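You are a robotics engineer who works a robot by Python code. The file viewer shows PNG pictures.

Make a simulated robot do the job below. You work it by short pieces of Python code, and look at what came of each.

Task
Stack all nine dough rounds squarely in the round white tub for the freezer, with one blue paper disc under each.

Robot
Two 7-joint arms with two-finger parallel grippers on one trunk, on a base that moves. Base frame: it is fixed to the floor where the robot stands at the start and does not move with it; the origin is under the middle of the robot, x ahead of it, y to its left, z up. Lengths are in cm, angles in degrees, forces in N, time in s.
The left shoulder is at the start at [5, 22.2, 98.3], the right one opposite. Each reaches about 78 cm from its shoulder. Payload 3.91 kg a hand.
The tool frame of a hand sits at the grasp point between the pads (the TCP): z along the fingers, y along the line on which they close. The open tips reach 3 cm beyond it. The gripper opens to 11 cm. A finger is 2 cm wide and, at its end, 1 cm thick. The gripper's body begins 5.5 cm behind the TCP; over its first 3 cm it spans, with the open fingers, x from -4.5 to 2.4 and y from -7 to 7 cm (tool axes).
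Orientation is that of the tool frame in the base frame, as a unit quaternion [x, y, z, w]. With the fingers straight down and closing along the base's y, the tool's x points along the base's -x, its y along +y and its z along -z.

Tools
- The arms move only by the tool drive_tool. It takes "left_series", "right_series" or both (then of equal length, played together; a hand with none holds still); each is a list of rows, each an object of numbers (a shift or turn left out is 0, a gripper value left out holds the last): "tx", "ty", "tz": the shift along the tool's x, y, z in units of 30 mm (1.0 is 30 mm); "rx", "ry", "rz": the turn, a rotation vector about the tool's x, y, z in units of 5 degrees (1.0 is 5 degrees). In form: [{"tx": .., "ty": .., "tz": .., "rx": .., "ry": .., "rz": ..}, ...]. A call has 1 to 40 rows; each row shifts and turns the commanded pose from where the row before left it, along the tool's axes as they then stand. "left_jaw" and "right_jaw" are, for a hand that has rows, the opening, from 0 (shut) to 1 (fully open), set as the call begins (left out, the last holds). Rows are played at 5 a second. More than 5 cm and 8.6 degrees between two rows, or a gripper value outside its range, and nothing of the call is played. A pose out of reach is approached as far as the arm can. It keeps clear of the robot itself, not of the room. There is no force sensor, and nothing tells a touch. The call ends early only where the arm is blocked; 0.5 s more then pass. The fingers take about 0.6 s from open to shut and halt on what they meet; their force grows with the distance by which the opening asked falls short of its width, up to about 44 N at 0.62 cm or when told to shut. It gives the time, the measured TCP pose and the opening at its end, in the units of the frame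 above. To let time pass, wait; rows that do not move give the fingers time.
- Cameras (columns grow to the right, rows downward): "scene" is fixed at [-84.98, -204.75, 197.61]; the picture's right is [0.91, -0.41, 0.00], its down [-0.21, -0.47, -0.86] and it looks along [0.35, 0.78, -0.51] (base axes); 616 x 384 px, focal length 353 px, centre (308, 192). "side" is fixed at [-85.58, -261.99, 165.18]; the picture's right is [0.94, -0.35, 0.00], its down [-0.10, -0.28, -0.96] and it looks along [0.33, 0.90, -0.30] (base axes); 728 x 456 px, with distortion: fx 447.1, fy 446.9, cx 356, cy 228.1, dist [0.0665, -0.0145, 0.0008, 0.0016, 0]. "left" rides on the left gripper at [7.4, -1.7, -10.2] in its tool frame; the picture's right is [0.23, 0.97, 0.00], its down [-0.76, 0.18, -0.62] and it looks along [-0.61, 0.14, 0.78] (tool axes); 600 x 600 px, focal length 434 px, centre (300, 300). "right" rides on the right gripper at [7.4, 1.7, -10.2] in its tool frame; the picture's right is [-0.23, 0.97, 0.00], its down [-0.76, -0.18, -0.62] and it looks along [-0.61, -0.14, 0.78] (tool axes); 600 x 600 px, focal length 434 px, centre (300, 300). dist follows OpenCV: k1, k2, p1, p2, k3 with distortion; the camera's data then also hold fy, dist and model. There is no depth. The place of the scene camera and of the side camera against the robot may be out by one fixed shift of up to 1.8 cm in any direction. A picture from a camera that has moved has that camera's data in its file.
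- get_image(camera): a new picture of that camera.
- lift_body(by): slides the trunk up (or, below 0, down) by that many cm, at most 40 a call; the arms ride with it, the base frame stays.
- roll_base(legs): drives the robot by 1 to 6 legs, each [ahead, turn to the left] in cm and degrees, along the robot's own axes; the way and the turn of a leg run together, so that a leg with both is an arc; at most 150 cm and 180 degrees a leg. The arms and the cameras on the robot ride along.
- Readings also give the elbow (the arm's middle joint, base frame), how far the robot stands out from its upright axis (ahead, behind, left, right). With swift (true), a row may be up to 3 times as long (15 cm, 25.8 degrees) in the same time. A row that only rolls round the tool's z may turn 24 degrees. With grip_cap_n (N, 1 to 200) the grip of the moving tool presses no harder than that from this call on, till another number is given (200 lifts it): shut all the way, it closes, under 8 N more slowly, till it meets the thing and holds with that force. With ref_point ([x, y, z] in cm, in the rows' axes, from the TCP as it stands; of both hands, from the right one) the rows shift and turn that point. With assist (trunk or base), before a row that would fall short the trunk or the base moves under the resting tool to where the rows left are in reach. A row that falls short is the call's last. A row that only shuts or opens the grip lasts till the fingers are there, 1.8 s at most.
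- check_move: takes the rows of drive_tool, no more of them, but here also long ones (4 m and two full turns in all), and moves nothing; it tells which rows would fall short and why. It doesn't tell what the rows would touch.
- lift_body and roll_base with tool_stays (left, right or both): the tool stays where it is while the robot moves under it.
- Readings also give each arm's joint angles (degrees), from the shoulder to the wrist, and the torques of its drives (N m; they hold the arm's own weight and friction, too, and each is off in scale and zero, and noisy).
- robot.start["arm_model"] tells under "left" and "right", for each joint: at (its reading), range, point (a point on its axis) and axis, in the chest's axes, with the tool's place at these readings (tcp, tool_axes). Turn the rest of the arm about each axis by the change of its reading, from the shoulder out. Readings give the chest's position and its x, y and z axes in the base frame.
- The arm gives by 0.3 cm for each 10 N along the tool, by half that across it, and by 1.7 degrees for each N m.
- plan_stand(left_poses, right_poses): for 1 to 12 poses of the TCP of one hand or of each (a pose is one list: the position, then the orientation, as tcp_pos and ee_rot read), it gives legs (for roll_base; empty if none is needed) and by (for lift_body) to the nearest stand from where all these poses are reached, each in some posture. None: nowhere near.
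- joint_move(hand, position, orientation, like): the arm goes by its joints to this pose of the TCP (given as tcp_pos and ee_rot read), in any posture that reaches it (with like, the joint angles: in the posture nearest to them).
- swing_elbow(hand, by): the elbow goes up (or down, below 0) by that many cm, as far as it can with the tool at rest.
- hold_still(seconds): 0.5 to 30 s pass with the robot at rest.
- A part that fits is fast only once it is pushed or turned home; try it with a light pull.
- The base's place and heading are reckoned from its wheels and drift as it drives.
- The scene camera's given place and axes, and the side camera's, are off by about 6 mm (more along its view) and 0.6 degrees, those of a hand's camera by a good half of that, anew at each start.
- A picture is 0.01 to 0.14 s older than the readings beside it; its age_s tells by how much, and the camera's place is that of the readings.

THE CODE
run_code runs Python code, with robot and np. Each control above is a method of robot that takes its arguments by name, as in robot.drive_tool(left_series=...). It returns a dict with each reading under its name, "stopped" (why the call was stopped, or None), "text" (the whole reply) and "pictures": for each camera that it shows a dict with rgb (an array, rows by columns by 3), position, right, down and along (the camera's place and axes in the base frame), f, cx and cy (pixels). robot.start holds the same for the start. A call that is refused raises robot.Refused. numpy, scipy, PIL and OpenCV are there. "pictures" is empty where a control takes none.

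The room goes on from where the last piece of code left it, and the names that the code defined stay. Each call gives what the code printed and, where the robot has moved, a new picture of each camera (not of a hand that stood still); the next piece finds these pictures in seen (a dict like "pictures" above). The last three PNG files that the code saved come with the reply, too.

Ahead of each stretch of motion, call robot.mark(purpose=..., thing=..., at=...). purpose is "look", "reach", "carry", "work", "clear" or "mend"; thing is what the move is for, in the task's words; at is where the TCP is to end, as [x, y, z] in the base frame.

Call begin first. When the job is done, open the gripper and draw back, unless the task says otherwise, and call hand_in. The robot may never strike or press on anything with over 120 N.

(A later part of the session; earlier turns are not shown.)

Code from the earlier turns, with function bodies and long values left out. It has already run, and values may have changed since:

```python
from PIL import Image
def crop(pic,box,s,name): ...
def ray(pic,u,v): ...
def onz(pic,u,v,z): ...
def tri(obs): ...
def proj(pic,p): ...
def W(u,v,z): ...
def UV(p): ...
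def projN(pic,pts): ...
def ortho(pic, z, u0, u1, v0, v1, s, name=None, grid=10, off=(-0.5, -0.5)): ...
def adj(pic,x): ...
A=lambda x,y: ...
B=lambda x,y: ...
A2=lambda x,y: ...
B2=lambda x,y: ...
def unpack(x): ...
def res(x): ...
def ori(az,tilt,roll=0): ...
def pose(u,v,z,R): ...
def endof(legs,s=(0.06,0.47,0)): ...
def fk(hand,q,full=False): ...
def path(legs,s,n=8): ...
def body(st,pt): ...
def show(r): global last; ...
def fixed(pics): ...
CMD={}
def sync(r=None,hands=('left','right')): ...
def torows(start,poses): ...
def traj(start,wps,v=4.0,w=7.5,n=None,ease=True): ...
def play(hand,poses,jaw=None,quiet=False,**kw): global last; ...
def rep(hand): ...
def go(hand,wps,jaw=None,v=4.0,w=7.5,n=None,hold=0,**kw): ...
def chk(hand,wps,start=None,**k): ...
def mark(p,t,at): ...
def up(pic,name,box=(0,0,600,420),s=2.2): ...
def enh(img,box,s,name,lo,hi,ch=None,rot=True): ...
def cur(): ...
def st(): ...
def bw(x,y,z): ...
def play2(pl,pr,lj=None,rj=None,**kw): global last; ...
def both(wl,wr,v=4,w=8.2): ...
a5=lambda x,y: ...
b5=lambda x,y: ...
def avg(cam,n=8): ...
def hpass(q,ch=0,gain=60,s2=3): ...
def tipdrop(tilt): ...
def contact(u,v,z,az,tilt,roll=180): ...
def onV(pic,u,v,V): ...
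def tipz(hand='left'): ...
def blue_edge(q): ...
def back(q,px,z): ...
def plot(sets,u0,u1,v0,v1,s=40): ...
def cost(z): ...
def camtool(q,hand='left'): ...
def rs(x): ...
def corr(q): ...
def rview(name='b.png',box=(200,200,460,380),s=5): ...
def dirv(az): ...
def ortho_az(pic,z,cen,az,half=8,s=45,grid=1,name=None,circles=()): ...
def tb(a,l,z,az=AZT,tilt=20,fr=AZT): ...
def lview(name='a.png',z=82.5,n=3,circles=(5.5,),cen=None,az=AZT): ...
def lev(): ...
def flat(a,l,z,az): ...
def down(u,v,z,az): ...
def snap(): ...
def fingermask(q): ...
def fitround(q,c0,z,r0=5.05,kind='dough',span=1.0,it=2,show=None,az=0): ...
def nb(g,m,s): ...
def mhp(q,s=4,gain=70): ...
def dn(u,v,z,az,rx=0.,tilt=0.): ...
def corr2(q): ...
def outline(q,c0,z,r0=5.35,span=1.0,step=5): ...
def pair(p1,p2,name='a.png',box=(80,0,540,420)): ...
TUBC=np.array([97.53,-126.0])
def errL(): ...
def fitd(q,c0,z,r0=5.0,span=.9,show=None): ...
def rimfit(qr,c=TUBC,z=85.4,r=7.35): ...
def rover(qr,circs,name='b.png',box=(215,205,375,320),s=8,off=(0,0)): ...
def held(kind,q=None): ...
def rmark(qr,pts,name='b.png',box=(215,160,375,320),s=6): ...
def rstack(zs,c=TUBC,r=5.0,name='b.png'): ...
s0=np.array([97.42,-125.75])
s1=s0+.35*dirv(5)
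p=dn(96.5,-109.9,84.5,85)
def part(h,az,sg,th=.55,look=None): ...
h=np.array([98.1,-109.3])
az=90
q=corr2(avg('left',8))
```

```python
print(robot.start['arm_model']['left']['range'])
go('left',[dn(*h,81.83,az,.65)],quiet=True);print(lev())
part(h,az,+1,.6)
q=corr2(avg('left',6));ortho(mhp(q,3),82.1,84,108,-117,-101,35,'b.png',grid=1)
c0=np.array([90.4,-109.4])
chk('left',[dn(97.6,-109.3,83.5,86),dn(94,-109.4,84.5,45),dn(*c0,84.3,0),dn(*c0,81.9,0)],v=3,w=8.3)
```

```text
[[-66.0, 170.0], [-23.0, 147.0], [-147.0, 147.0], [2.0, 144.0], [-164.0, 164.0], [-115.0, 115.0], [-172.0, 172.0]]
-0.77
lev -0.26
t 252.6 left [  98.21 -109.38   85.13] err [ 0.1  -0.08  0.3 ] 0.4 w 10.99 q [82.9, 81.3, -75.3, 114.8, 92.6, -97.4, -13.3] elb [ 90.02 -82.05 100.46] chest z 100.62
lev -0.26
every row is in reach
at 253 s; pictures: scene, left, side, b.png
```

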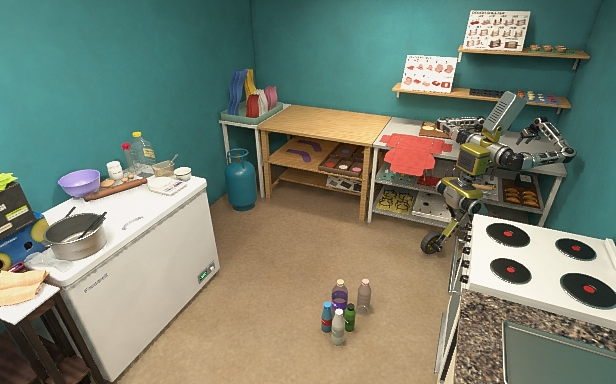

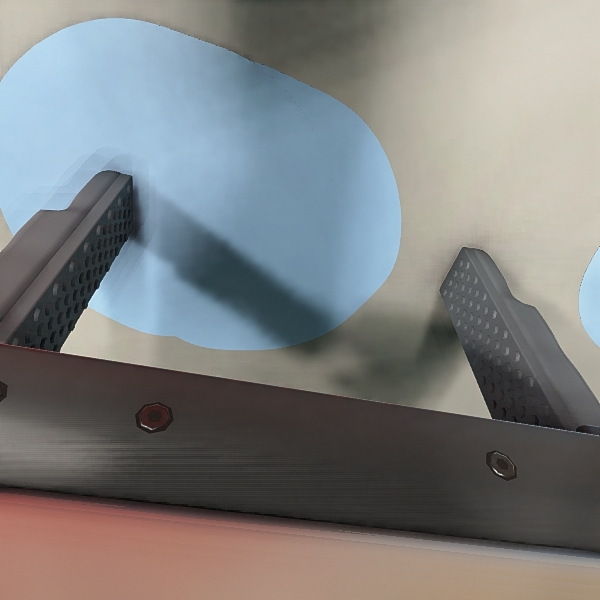

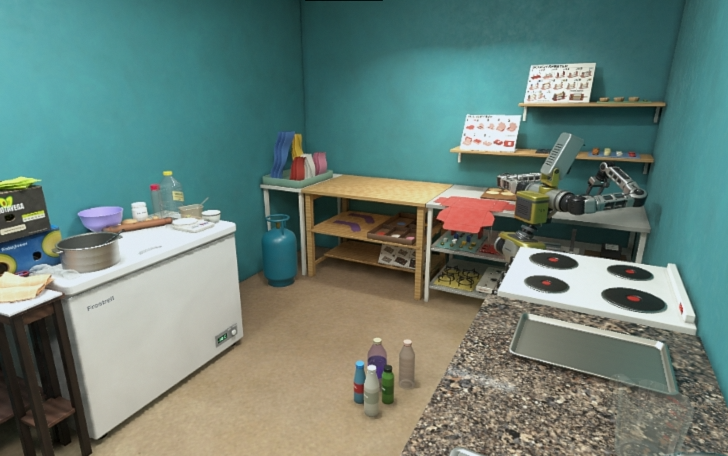

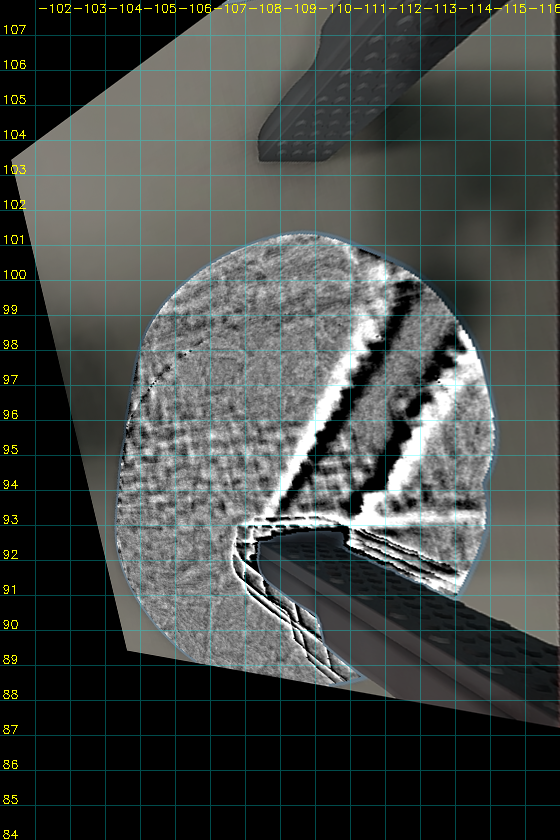

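```python
h=np.array([97.2,-109.3])
mark('mend','blue paper disc',dn(*h,81.7,az)[0])
go('left',[dn(97.9,-109.3,82.8,az,.4)],v=1.5,quiet=True)
go('left',[dn(*h,82.8,az,.4),dn(*h,82.6,az,.4),dn(*h,81.7,az,.4)],jaw=0.32,n=4);print(lev())
q=corr2(avg('left',8));a=ortho(mhp(q,3),82.1,86,106,-116,-102,40,grid=1)
go('left',[dn(*h,81.7,az,.4)],jaw=0.62);print(lev())
q=corr2(avg('left',8));b=ortho(mhp(q,3),82.1,86,106,-116,-102,40,grid=1)
Image.fromarray(np.hstack([a,b])).save('a.png')
```

```text
t 254.2 left [  97.27 -109.41   85.01] err [ 0.05 -0.11  0.31] 0.1 w 3.52 q [82.5, 81.7, -74.9, 116.9, 92.9, -97.4, -11.7] elb [ 89.86 -81.79 100.34] chest z 100.63
-0.36
t 254.8 left [  97.13 -109.41   85.01] err [-0.09 -0.11  0.31] 0.4 w 6.77 q [82.5, 81.8, -74.8, 117.2, 92.7, -97.3, -11.5] elb [ 89.54 -82.12 100.77] chest z 100.62
0.0
at 255 s; pictures: scene, left, side, a.png
```

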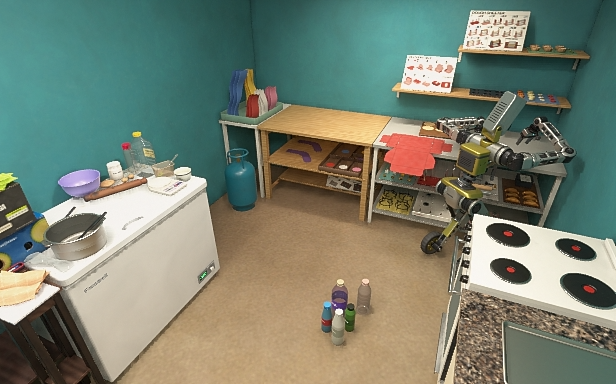

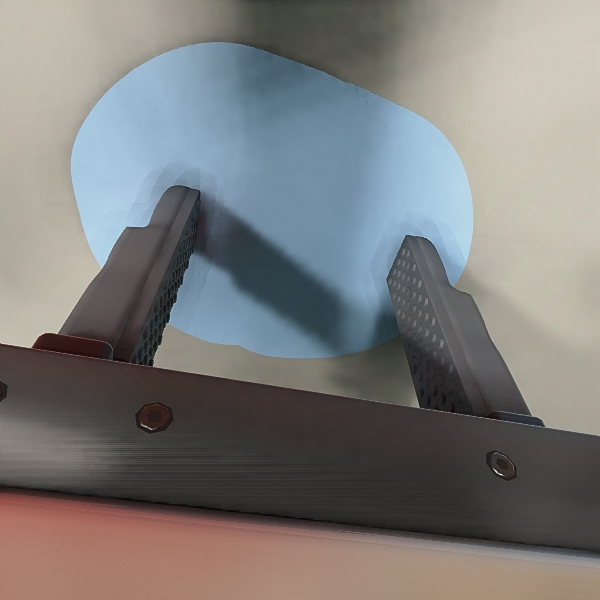

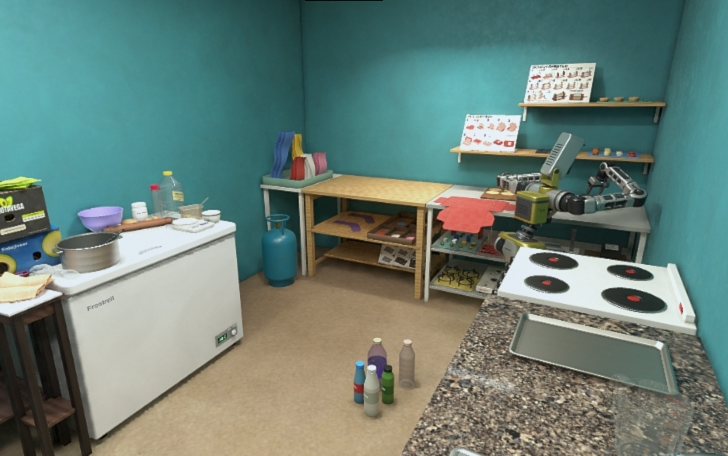

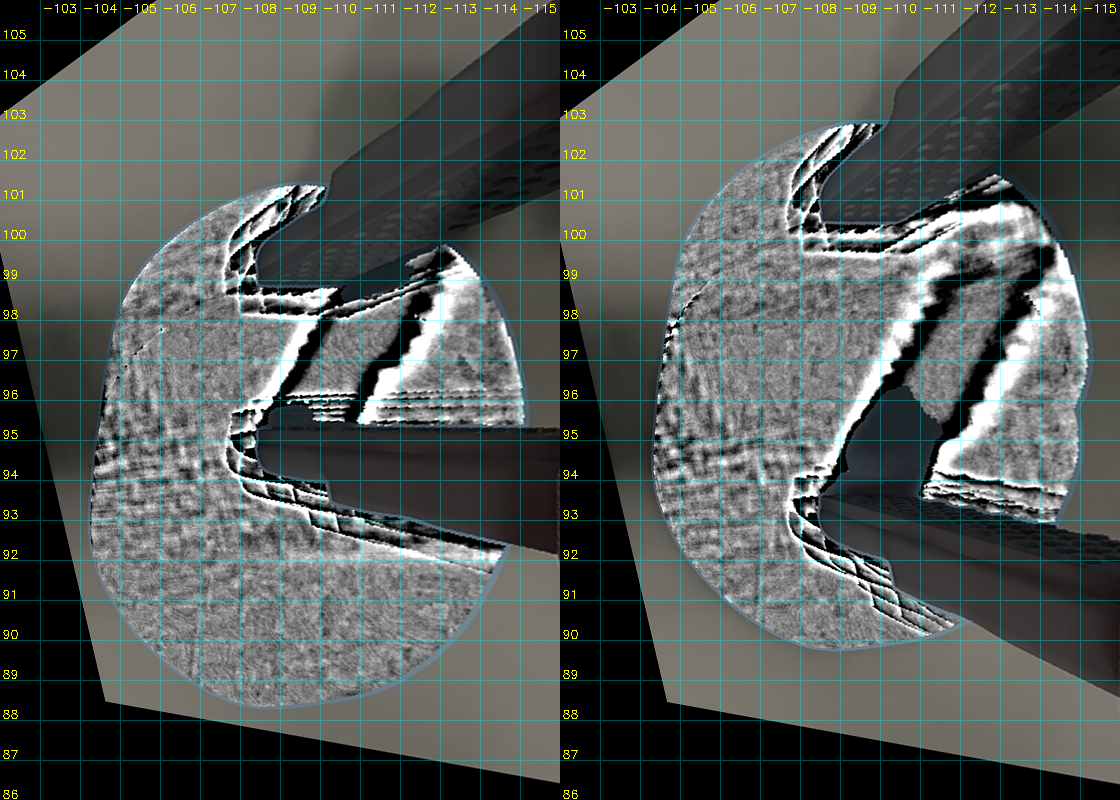

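```python
h=np.array([99.3,-109.3])
mark('mend','blue paper disc',dn(*h,81.7,az)[0])
go('left',[dn(97.4,-109.3,82.8,az,.35)],v=1.5,quiet=True)
go('left',[dn(*h,82.8,az,.35),dn(*h,81.7,az,.35)],jaw=0.32,n=4);print(lev())
q=corr2(avg('left',8));a=ortho(mhp(q,3),82.1,86,106,-116,-102,40,grid=1)
go('left',[dn(*h,81.7,az,.35)],jaw=0.55);print(lev())
q=corr2(avg('left',8));b=ortho(mhp(q,3),82.1,86,106,-116,-102,40,grid=1)
Image.fromarray(np.hstack([a,b])).save('a.png')
```

```text
t 256.4 left [  99.34 -109.45   85.13] err [ 0.02 -0.15  0.43] 0.4 w 3.51 q [81.9, 80.6, -74.3, 112.3, 91.9, -97.5, -15.4] elb [ 90.02 -82.2  100.24] chest z 100.64
-0.01
t 257.2 left [  99.33 -109.47   85.14] err [ 0.01 -0.17  0.44] 0.2 w 6.04 q [81.9, 80.5, -74.3, 112.2, 92.1, -97.6, -15.4] elb [ 90.02 -82.2  100.24] chest z 100.62
-0.31
at 257 s; pictures: scene, left, side, a.png
```

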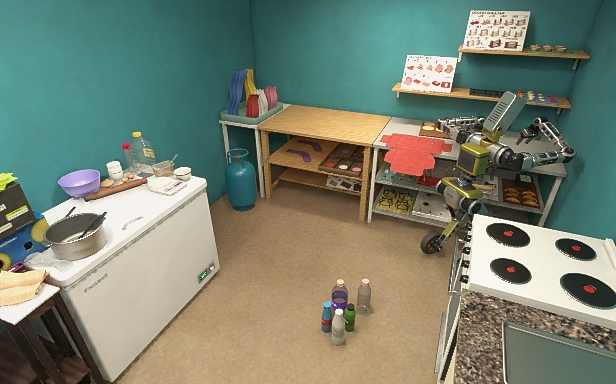

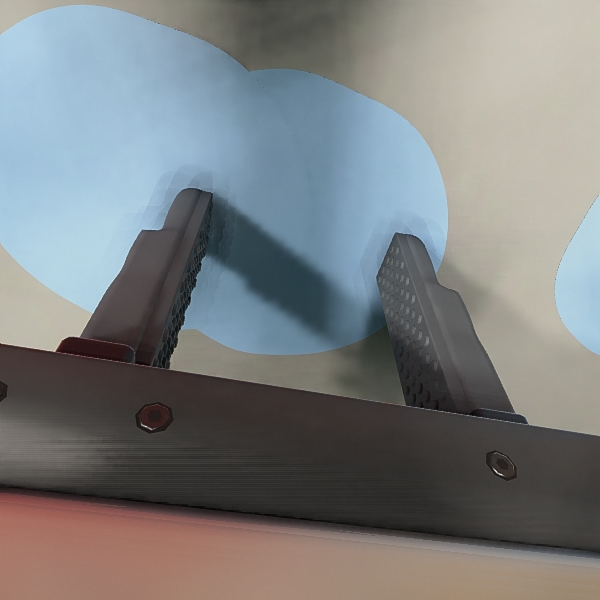

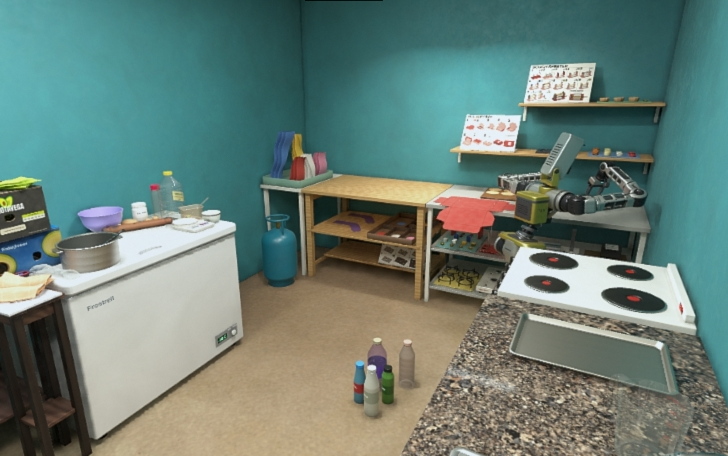

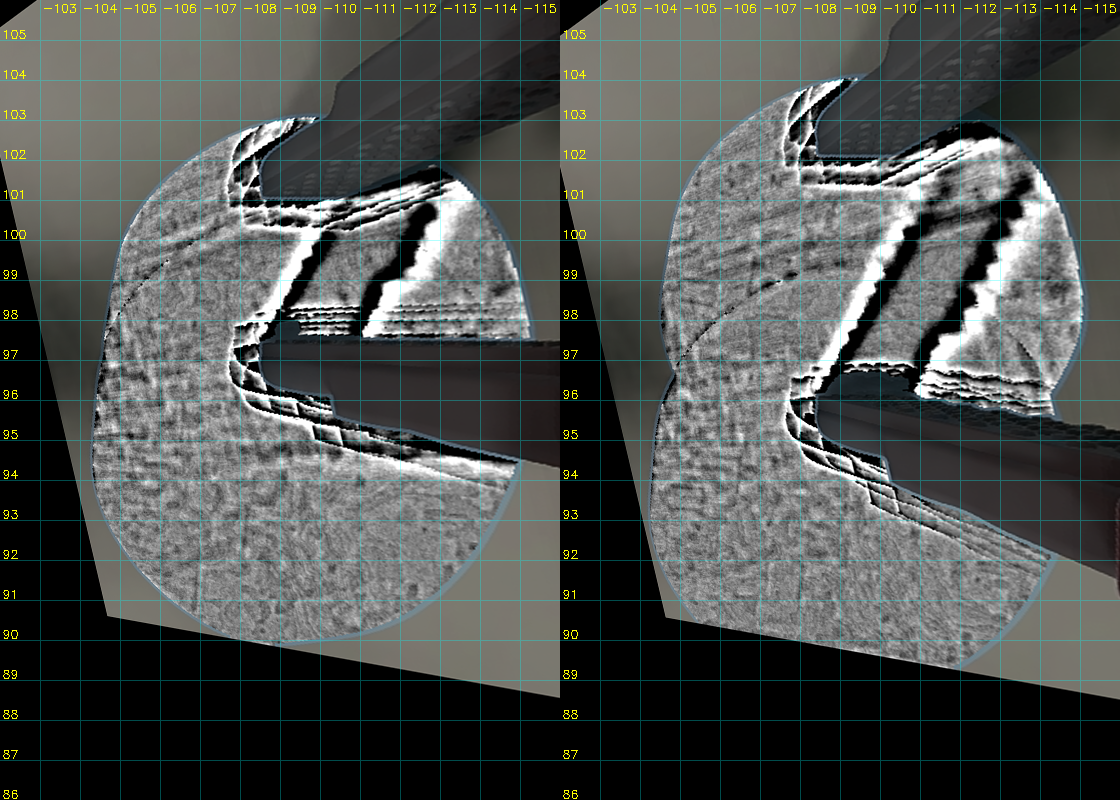

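```python
go('left',[dn(*h,81.7,az,.3)],jaw=1.0);print(lev())
q=corr2(avg('left',8));ortho(mhp(q,3),82.1,86,109,-116,-102,40,'a.png',grid=1)
```

```text
t 257.9 left [  99.31 -109.48   84.97] err [-0.01 -0.18  0.27] 0.4 w 10.99 q [81.9, 80.5, -74.2, 112.2, 91.8, -97.5, -15.4] elb [ 90.04 -82.31 100.26] chest z 100.62
-0.01
at 258 s; pictures: scene, left, side, a.png
```

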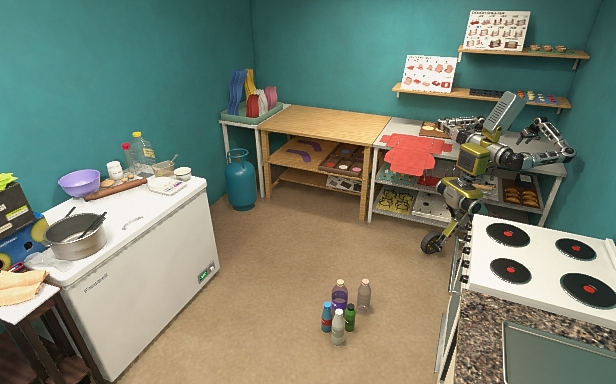

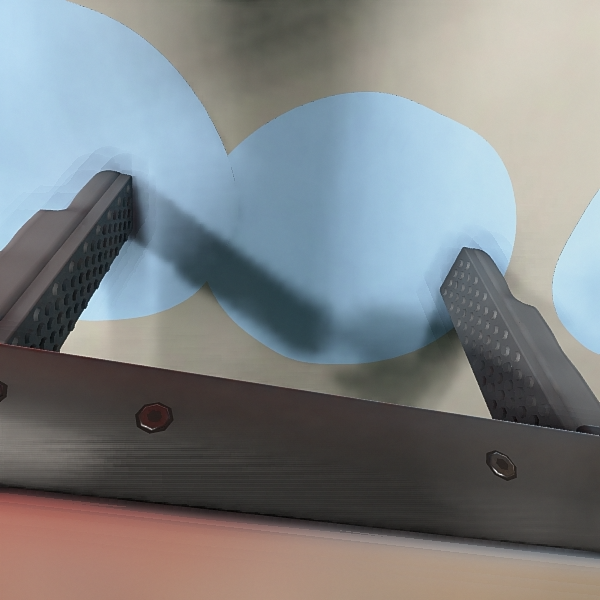

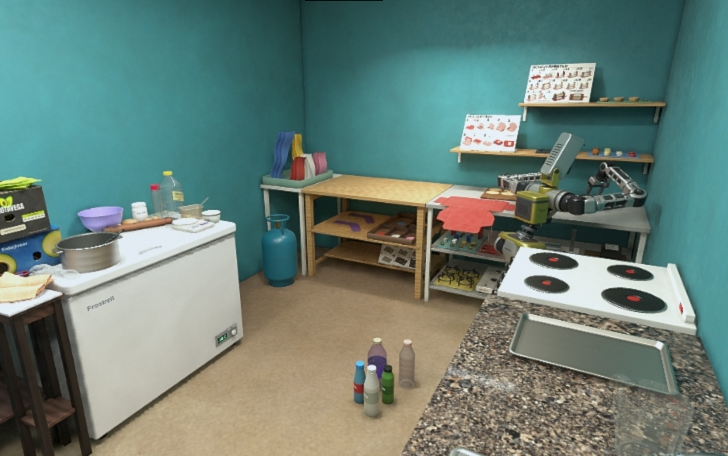

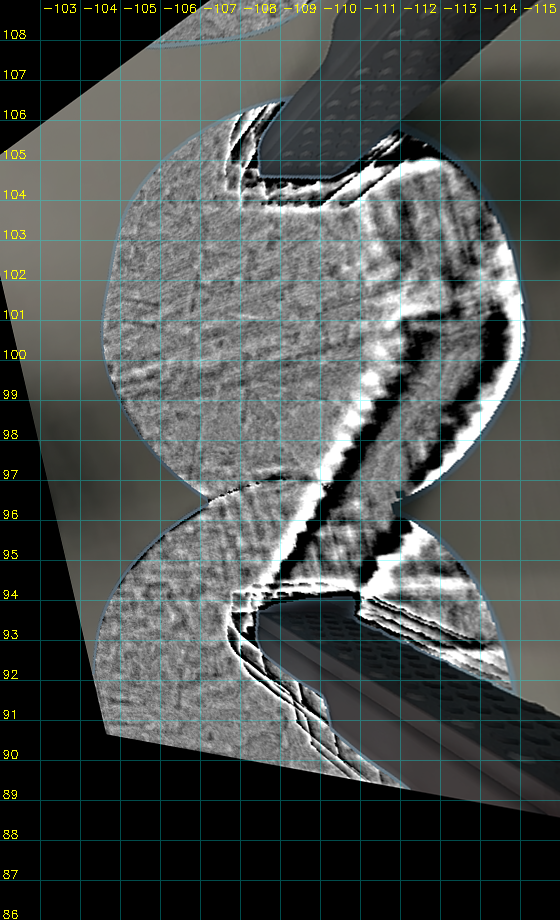

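```python
c0=np.array([91.8,-109.65]);az=25
mark('reach','blue paper disc',dn(*c0,81.9,az)[0])
go('left',[dn(99,-109.3,83.4,87),dn(95.4,-109.5,84.4,56),dn(*c0,84.3,az)],v=3,w=8.3);print(lev())
def measure_disc(c0,az,name='a.png'):
    q=corr2(avg('left',8))
    c,r_,n,E=fitround(q,c0,82.08,5.35,'blue',span=.7)
    E=outline(q,c,82.08,span=.5);x=(E-c)@dirv(az+90);y=(E-c)@dirv(az)
    m=np.abs(y)<2.2;lo,hi=x[m].min(),x[m].max()
    c2=c+dirv(az+90)*(lo+hi)/2
    print('fit',c,round(r_,2),n,'width %.2f'%(hi-lo),'grip at',c2)
    ortho_az(mhp(q,3),82.08,c2,az,8,45,name=name,circles=(5.49,))
    return c2
c=measure_disc(c0,az)
```

```text
t 260.2 left [  91.89 -109.81   87.39] err [ 0.09 -0.16  0.09] 0.1 w 11.0 q [81.8, 82.4, -68.3, 127.9, 97.4, -101.2, -66.1] elb [ 89.44 -81.56 100.79] chest z 100.62
0.0
fit [  91.53 -109.45] 5.38 78 width 10.76 grip at [  91.52 -109.42]
at 260 s; pictures: scene, left, side, a.png
```

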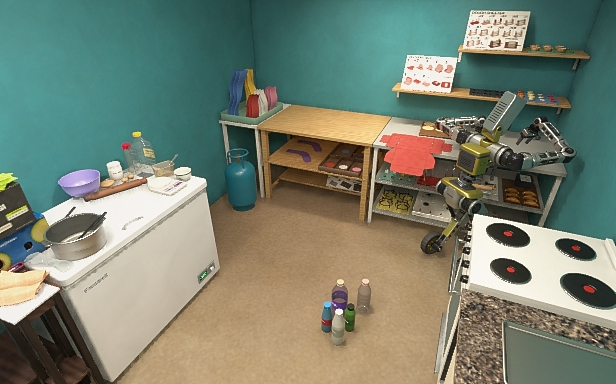

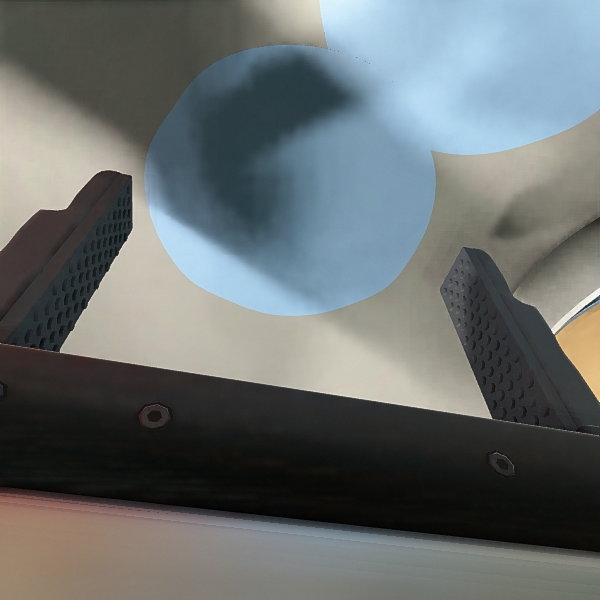

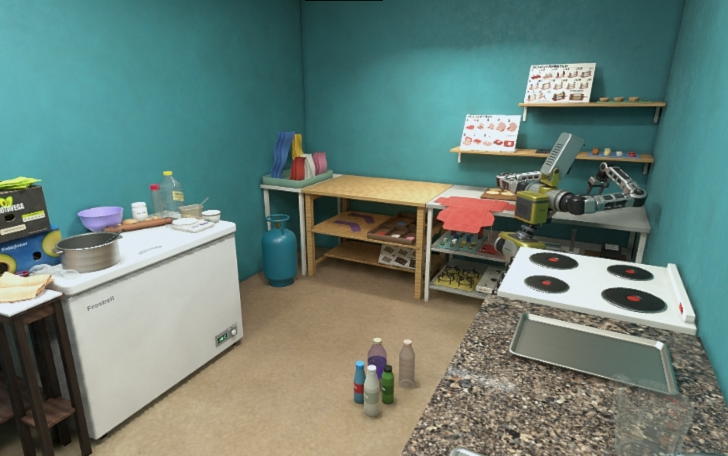

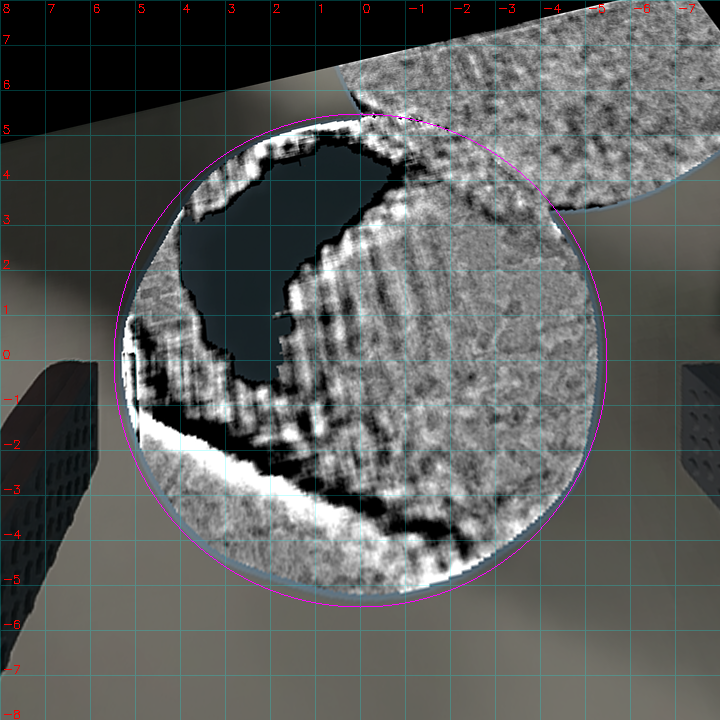

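```python
def tipcf(q):
    """tip centre in the frame of this picture (from the camera's own pose)"""
    A=np.array([q['right'],q['down'],q['along']])
    return UV(q['position']+KC@A)
q=corr2(avg('left',2))
zt=q['position'][2]-13.2
cs=np.array([onz(q,a+.5,b+.5,zt) for a,b in((131.5,176),(131.5,233),(465,247),(441,290))])
print(np.array([UV(a) for a in cs]),np.linalg.norm(cs[0]-cs[2]),np.linalg.norm(cs[0]-cs[1]),np.linalg.norm(cs[2]-cs[3]))
KC=np.array([q['right'],q['down'],q['along']])@(cs.mean(0)-q['position']);print(KC,tipcf(q),UV(last['left_tcp_pos']))
def cmdtip():
    p,R=CMD['left'];return UV(p+R.apply([0,0,3]))
def aim(c,q): return np.array(c)-(tipcf(q)-cmdtip())[:2]
h=aim(c,q);print(h)
g=dn(*h,81.9,az)
go('left',[dn(*h,82.9,az),g],v=1.3);print(lev())
p1=avg('left',1);print(tipcf(corr2(p1)))
Image.fromarray(p1['rgb'][:400,80:540]).resize((1150,1000),Image.LANCZOS).save('a.png')
```

```text
[[  90.04 -104.28   83.91]
 [  88.12 -105.16   83.91]
 [  94.87 -114.71   83.91]
 [  93.08 -115.53   83.91]] 11.493774615017072 2.110518159920073 1.9689316283979907
[ 0.04 -2.11 15.18] [  91.53 -109.92   83.91] [  91.89 -109.81   87.39]
[  91.79 -109.15]
t 261.0 left [  91.76 -109.16   85.03] err [-0.03 -0.01  0.13] 0.2 w 11.0 q [78.5, 84.6, -70.2, 129.4, 94.4, -97.0, -67.1] elb [ 88.66 -80.68 100.48] chest z 100.63
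0.16
[  91.35 -109.31   81.62]
at 261 s; pictures: scene, left, side, a.png
```

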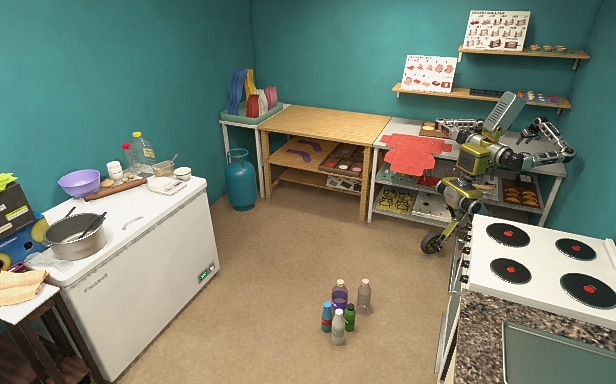

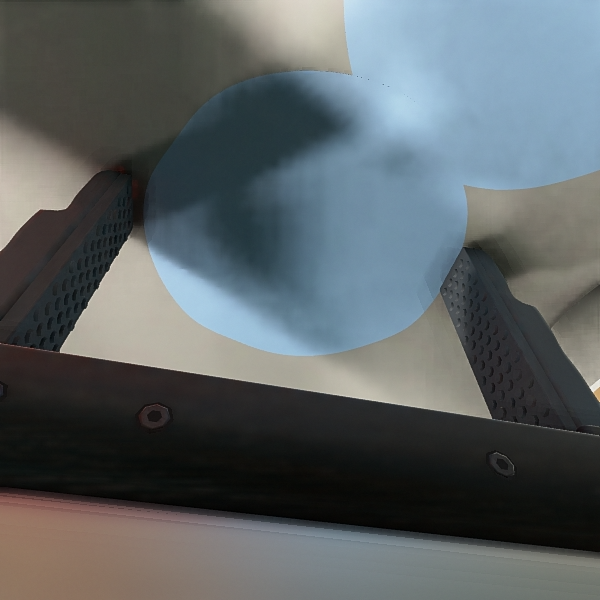

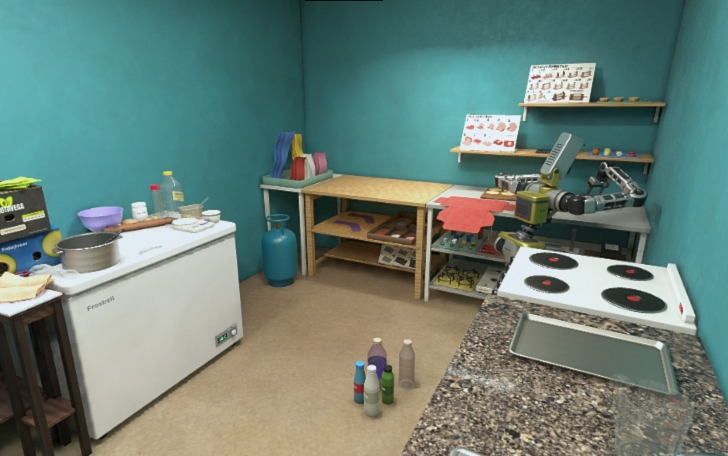

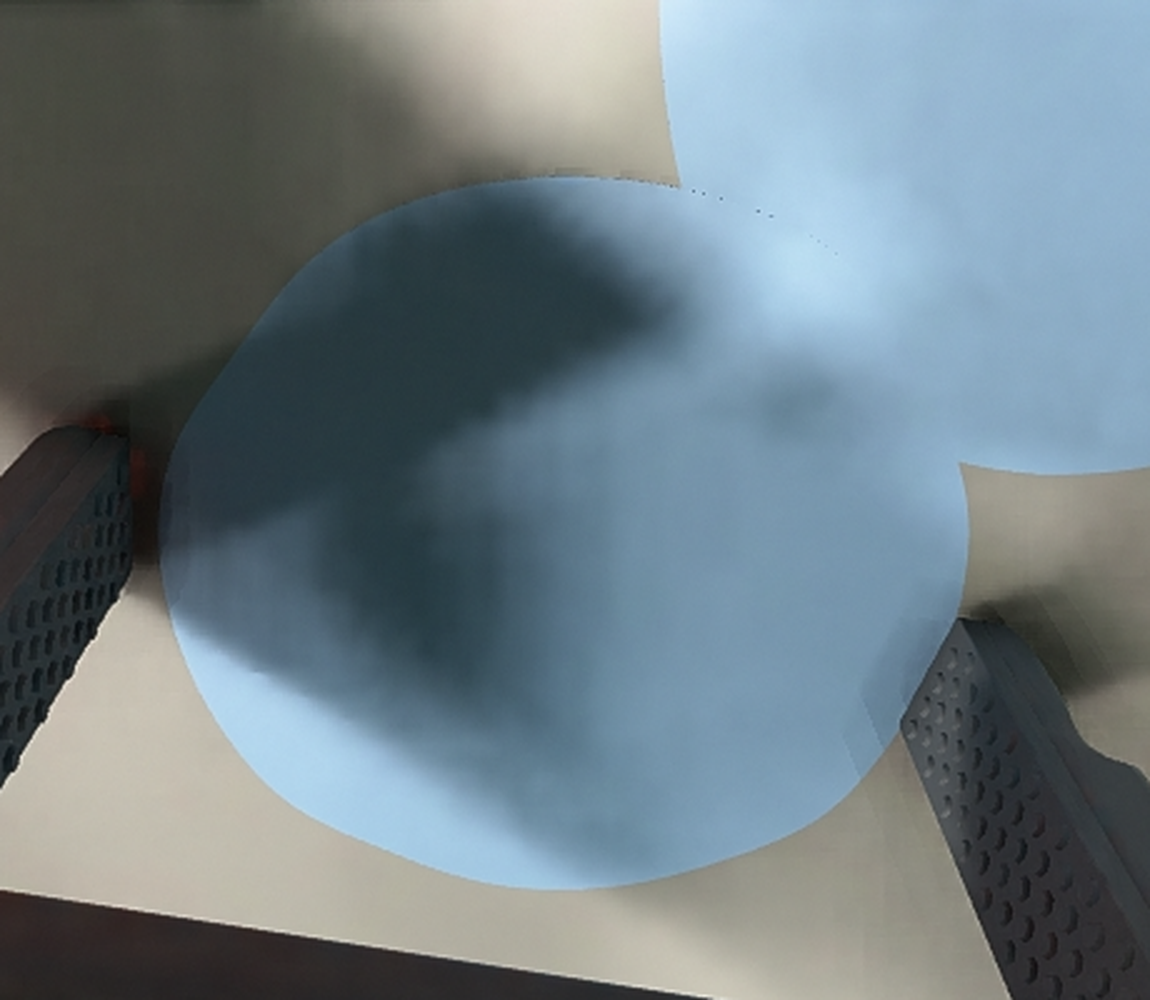

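```python
KC=KC*11.0/11.49
q=corr2(p1);t=tipcf(q);print(t)
c1=measure_disc(c,az,'b.png')
h=aim(c1,q);print(h,cmdtip())
g=dn(*h,81.9,az)
go('left',[dn(*((h+cmdtip()[:2])/2),82.5,az),dn(*h,82.5,az),g],n=4)
p1=avg('left',1);print(tipcf(corr2(p1)))
go('left',[g],jaw=0.65,quiet=True)
go('left',[g],jaw=0.32)
p2=avg('left',1);pair(p1,p2)
```

```text
[  91.61 -109.1    82.18]
fit [  91.47 -109.41] 5.36 78 width 10.66 grip at [  91.45 -109.37]
[  91.64 -109.42] [  91.79 -109.15   81.9 ]
t 262.1 left [  91.58 -109.48   85.06] err [-0.06 -0.06  0.16] 0.2 w 11.0 q [78.5, 83.7, -70.0, 129.5, 94.4, -97.3, -66.1] elb [ 88.6  -80.84 100.17] chest z 100.62
[  91.53 -109.47   82.21]
t 264.7 left [  91.68 -109.38   84.98] err [0.04 0.04 0.08] 0.4 w 3.54 q [78.3, 84.0, -70.0, 129.2, 94.6, -96.9, -66.6] elb [ 88.66 -80.78 100.15] chest z 100.62
at 265 s; pictures: scene, left, side, b.png, a.png
```

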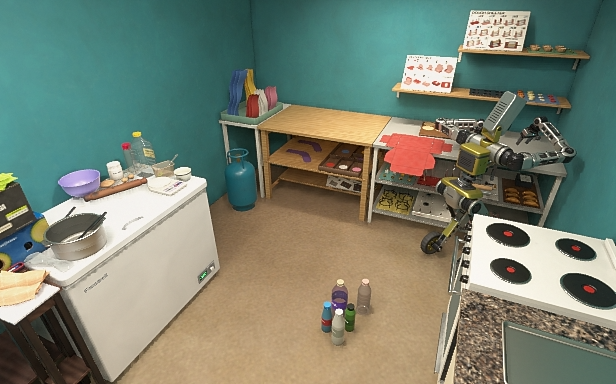

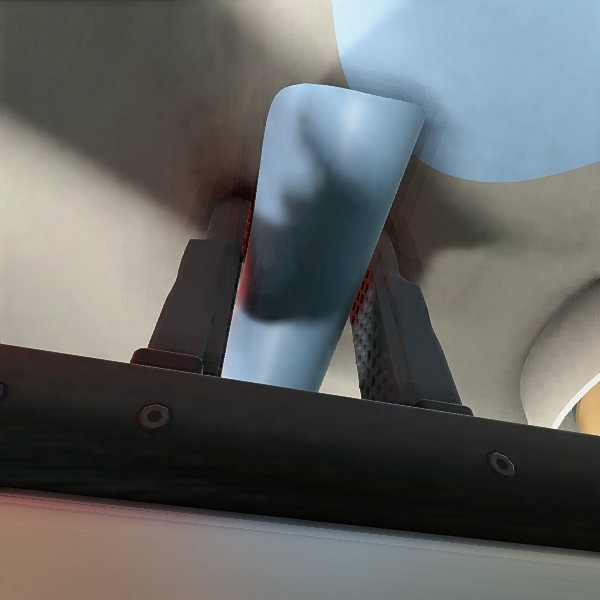

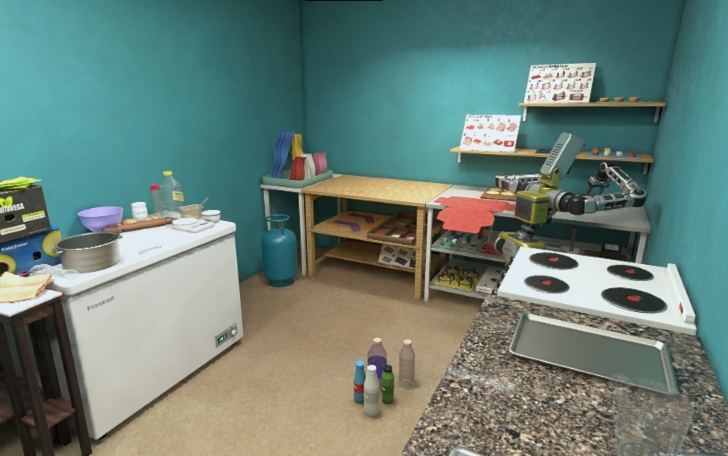

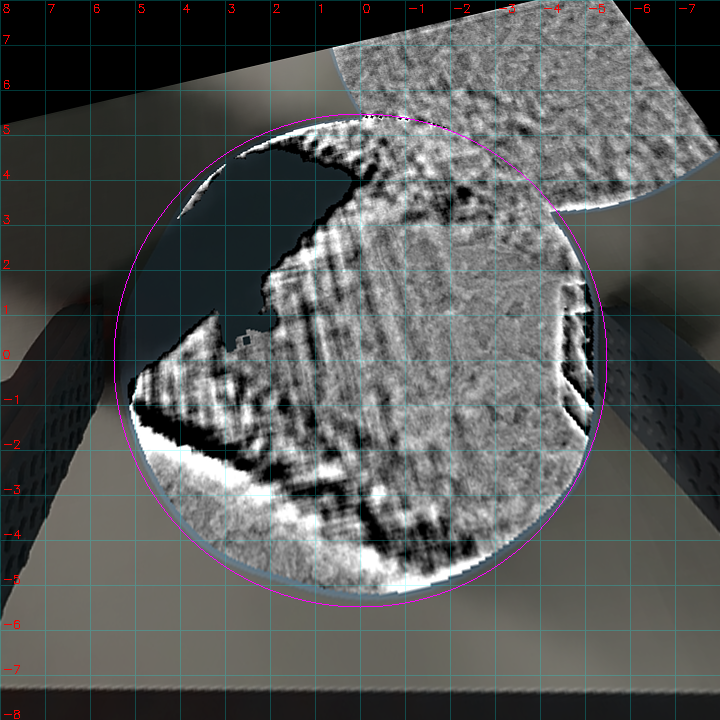

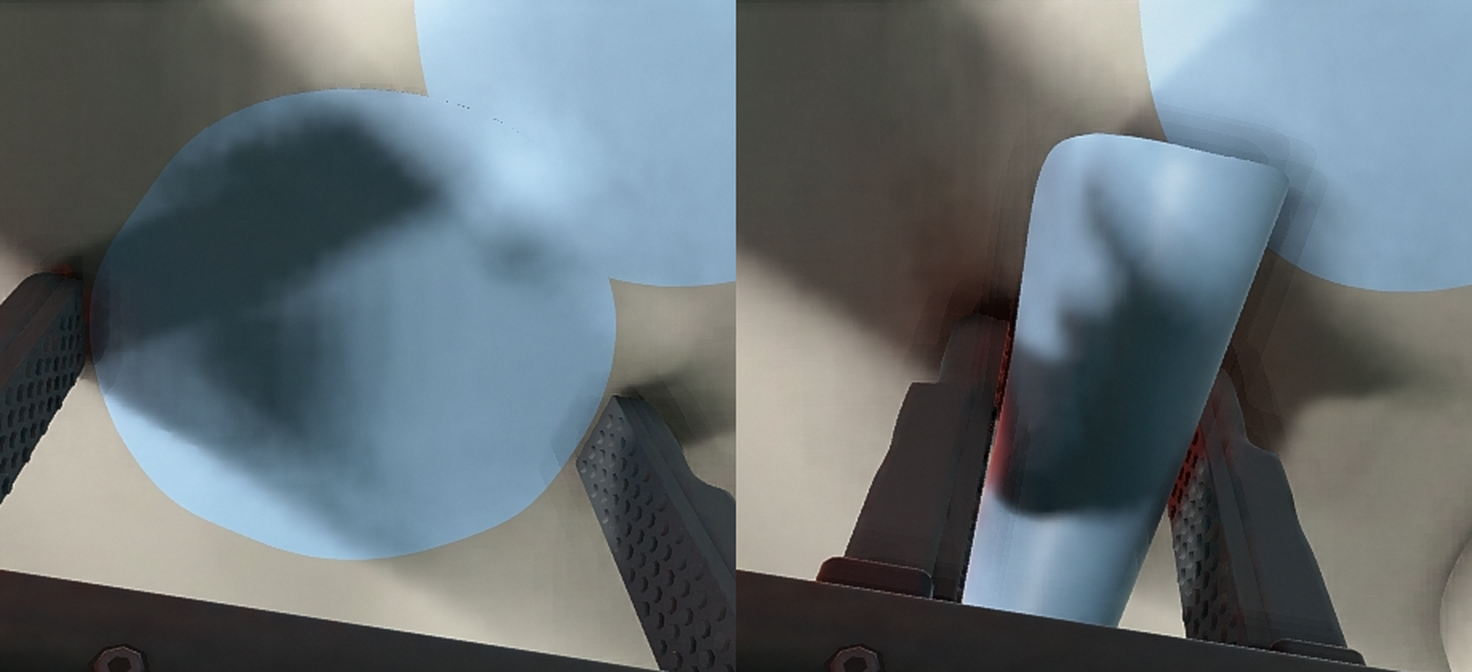

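```python
ST=np.array([97.42,-125.95])
def release_disc(az,z):
    q=corr2(avg('left',1));p1=q
    a=q['f32'][130:260,290:340].reshape(-1,3).mean(0);assert a[2]>a[0]+10,a
    g=dn(*aim(ST,q),z,az)
    go('left',[g],jaw=0.7,v=1.5,quiet=True)
    go('left',[g],jaw=1.0)
    q=corr2(avg('left',2));print('tips',tipcf(q))
    pair(p1,q)
    for zz in(z-.9,z-.4): print(round(zz,1),fitround(q,TUBC,zz,5.35,'blue',span=.9)[:3])
    return q
tg=ST+np.array([-.05,.15]);az=25
mark('carry','blue paper disc',dn(*tg,84.4,az)[0])
go('left',[dn(*h,84.5,az),dn(92.8,-113,87.4,az),dn(96.6,-123.5,87.4,az),dn(*tg,86,az),dn(*tg,84.7,az)],v=3)
q=release_disc(az,84.4)
rstack((83.3,84.0),r=5.35)
```

```text
t 266.9 left [  97.44 -125.61   87.89] err [0.07 0.19 0.19] 0.4 w 3.54 q [88.4, 49.3, -76.1, 95.4, 90.4, -102.5, -65.9] elb [ 94.88 -97.86 100.33] chest z 100.61
t 268.3 left [  97.4  -125.98   87.44] err [-0.03  0.06  0.04] 0.4 w 10.98 q [88.1, 48.9, -76.3, 95.0, 90.0, -102.1, -66.0] elb [ 95.13 -97.78 100.34] chest z 100.6
tips [  97.28 -125.96   84.48]
83.5 (array([  97.46, -125.9 ]), np.float64(5.429140588655224), 85)
84.0 (array([  97.66, -125.74]), np.float64(5.232238535626467), 84)
at 268 s; pictures: scene, left, side, a.png, b.png
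```

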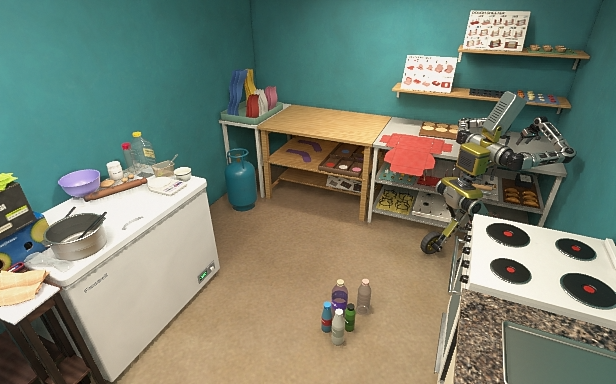

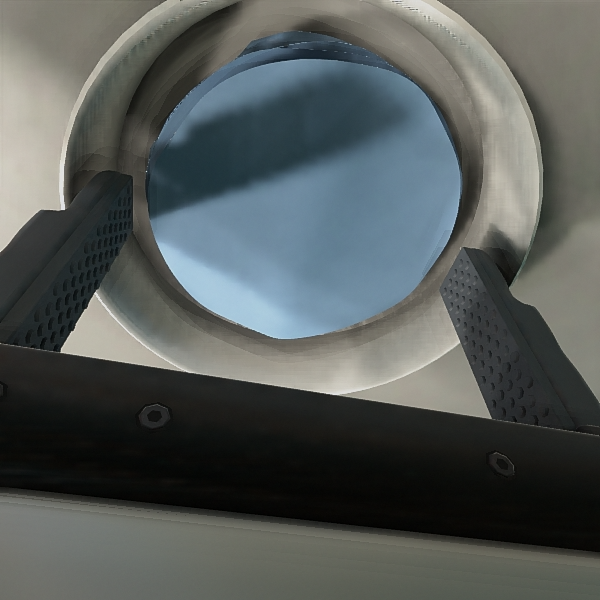

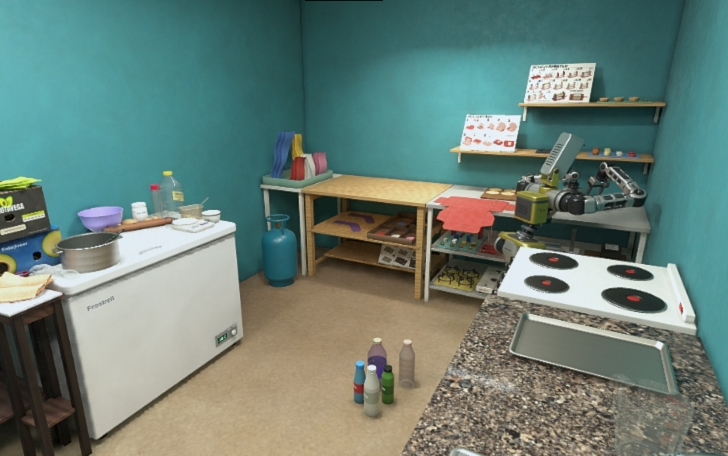

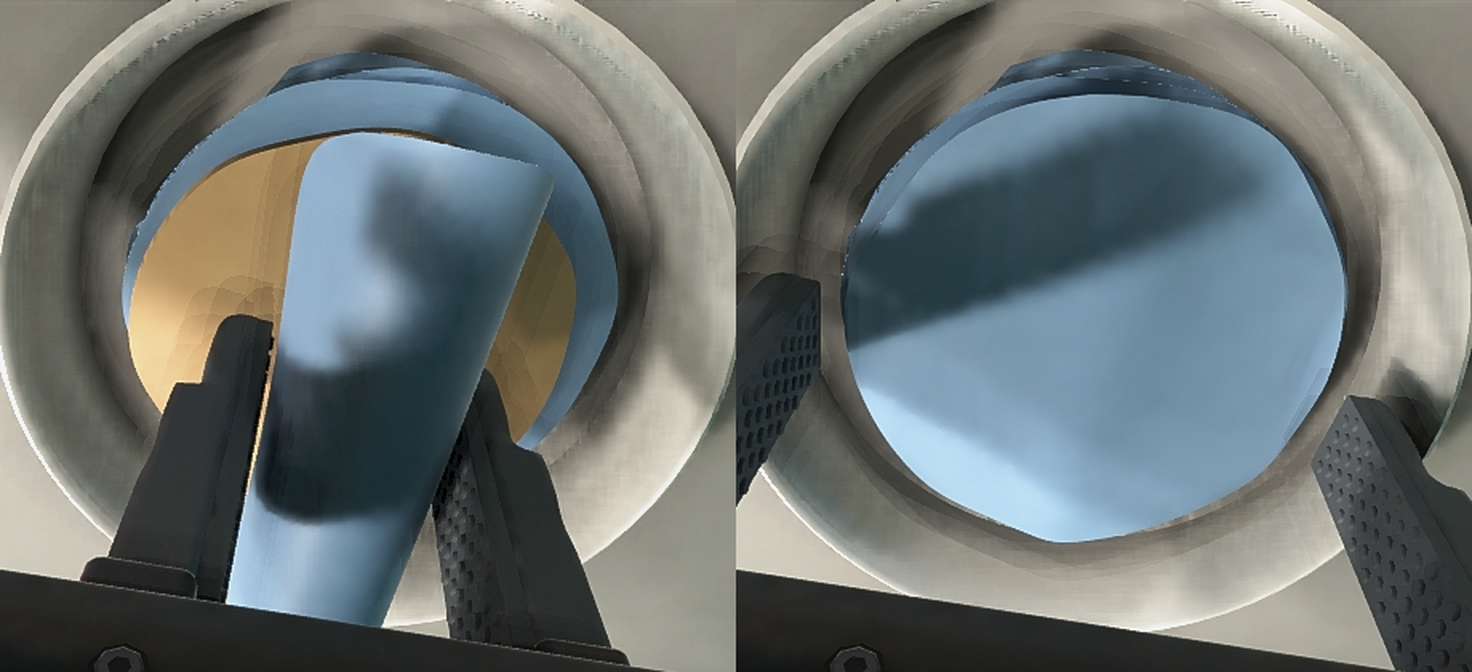

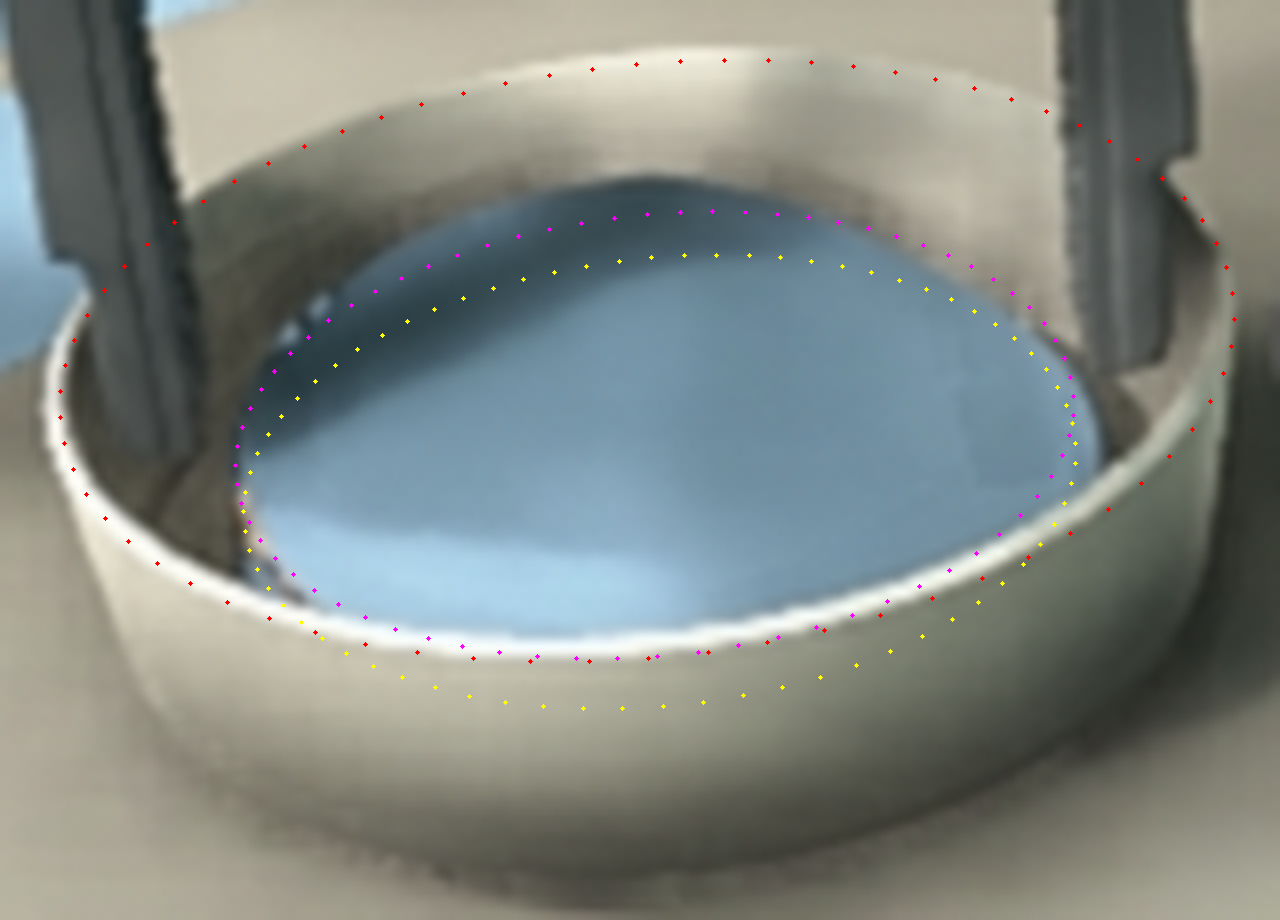

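```python
def gp(c,z,az,t):
    off=(0.72-0.02*t) if t>0 else 1.0
    k=np.array(c)-off*dirv(az)
    return contact(k[0],k[1],z,az,t) if t>0 else dn(c[0],c[1],z,az)
c0=np.array([124.8,-92.7]);az=35;tl=14
w=[dn(97.4,-125.9,87,25),gp((102,-119),88.8,27,3),gp((120,-98),88.3,34,13),gp(c0,86.3,az,tl)]
chk('left',w+[gp(c0,83.2,az,tl)],v=4.5)
mark('reach','dough round',gp(c0,83.2,az,tl)[0])
go('left',w,jaw=1.0,v=4.5)
q=corr2(avg('left',2))
c,r_,n,E=fitround(q,c0,83.5,span=1.2,show='a.png',az=0);print(c,r_,n,lev())
```

```text
every row is in reach
t 271.5 left [124.65 -93.02  89.44] err [ 0.01 -0.2  -0.01] 0.5 w 10.98 q [96.2, 65.1, -81.3, 39.7, 69.5, -92.5, -129.9] elb [ 93.58 -89.51 102.62] chest z 100.86
[124.6  -92.08] 4.97266140542488 90 -0.25
at 271 s; pictures: scene, left, side, a.png
```

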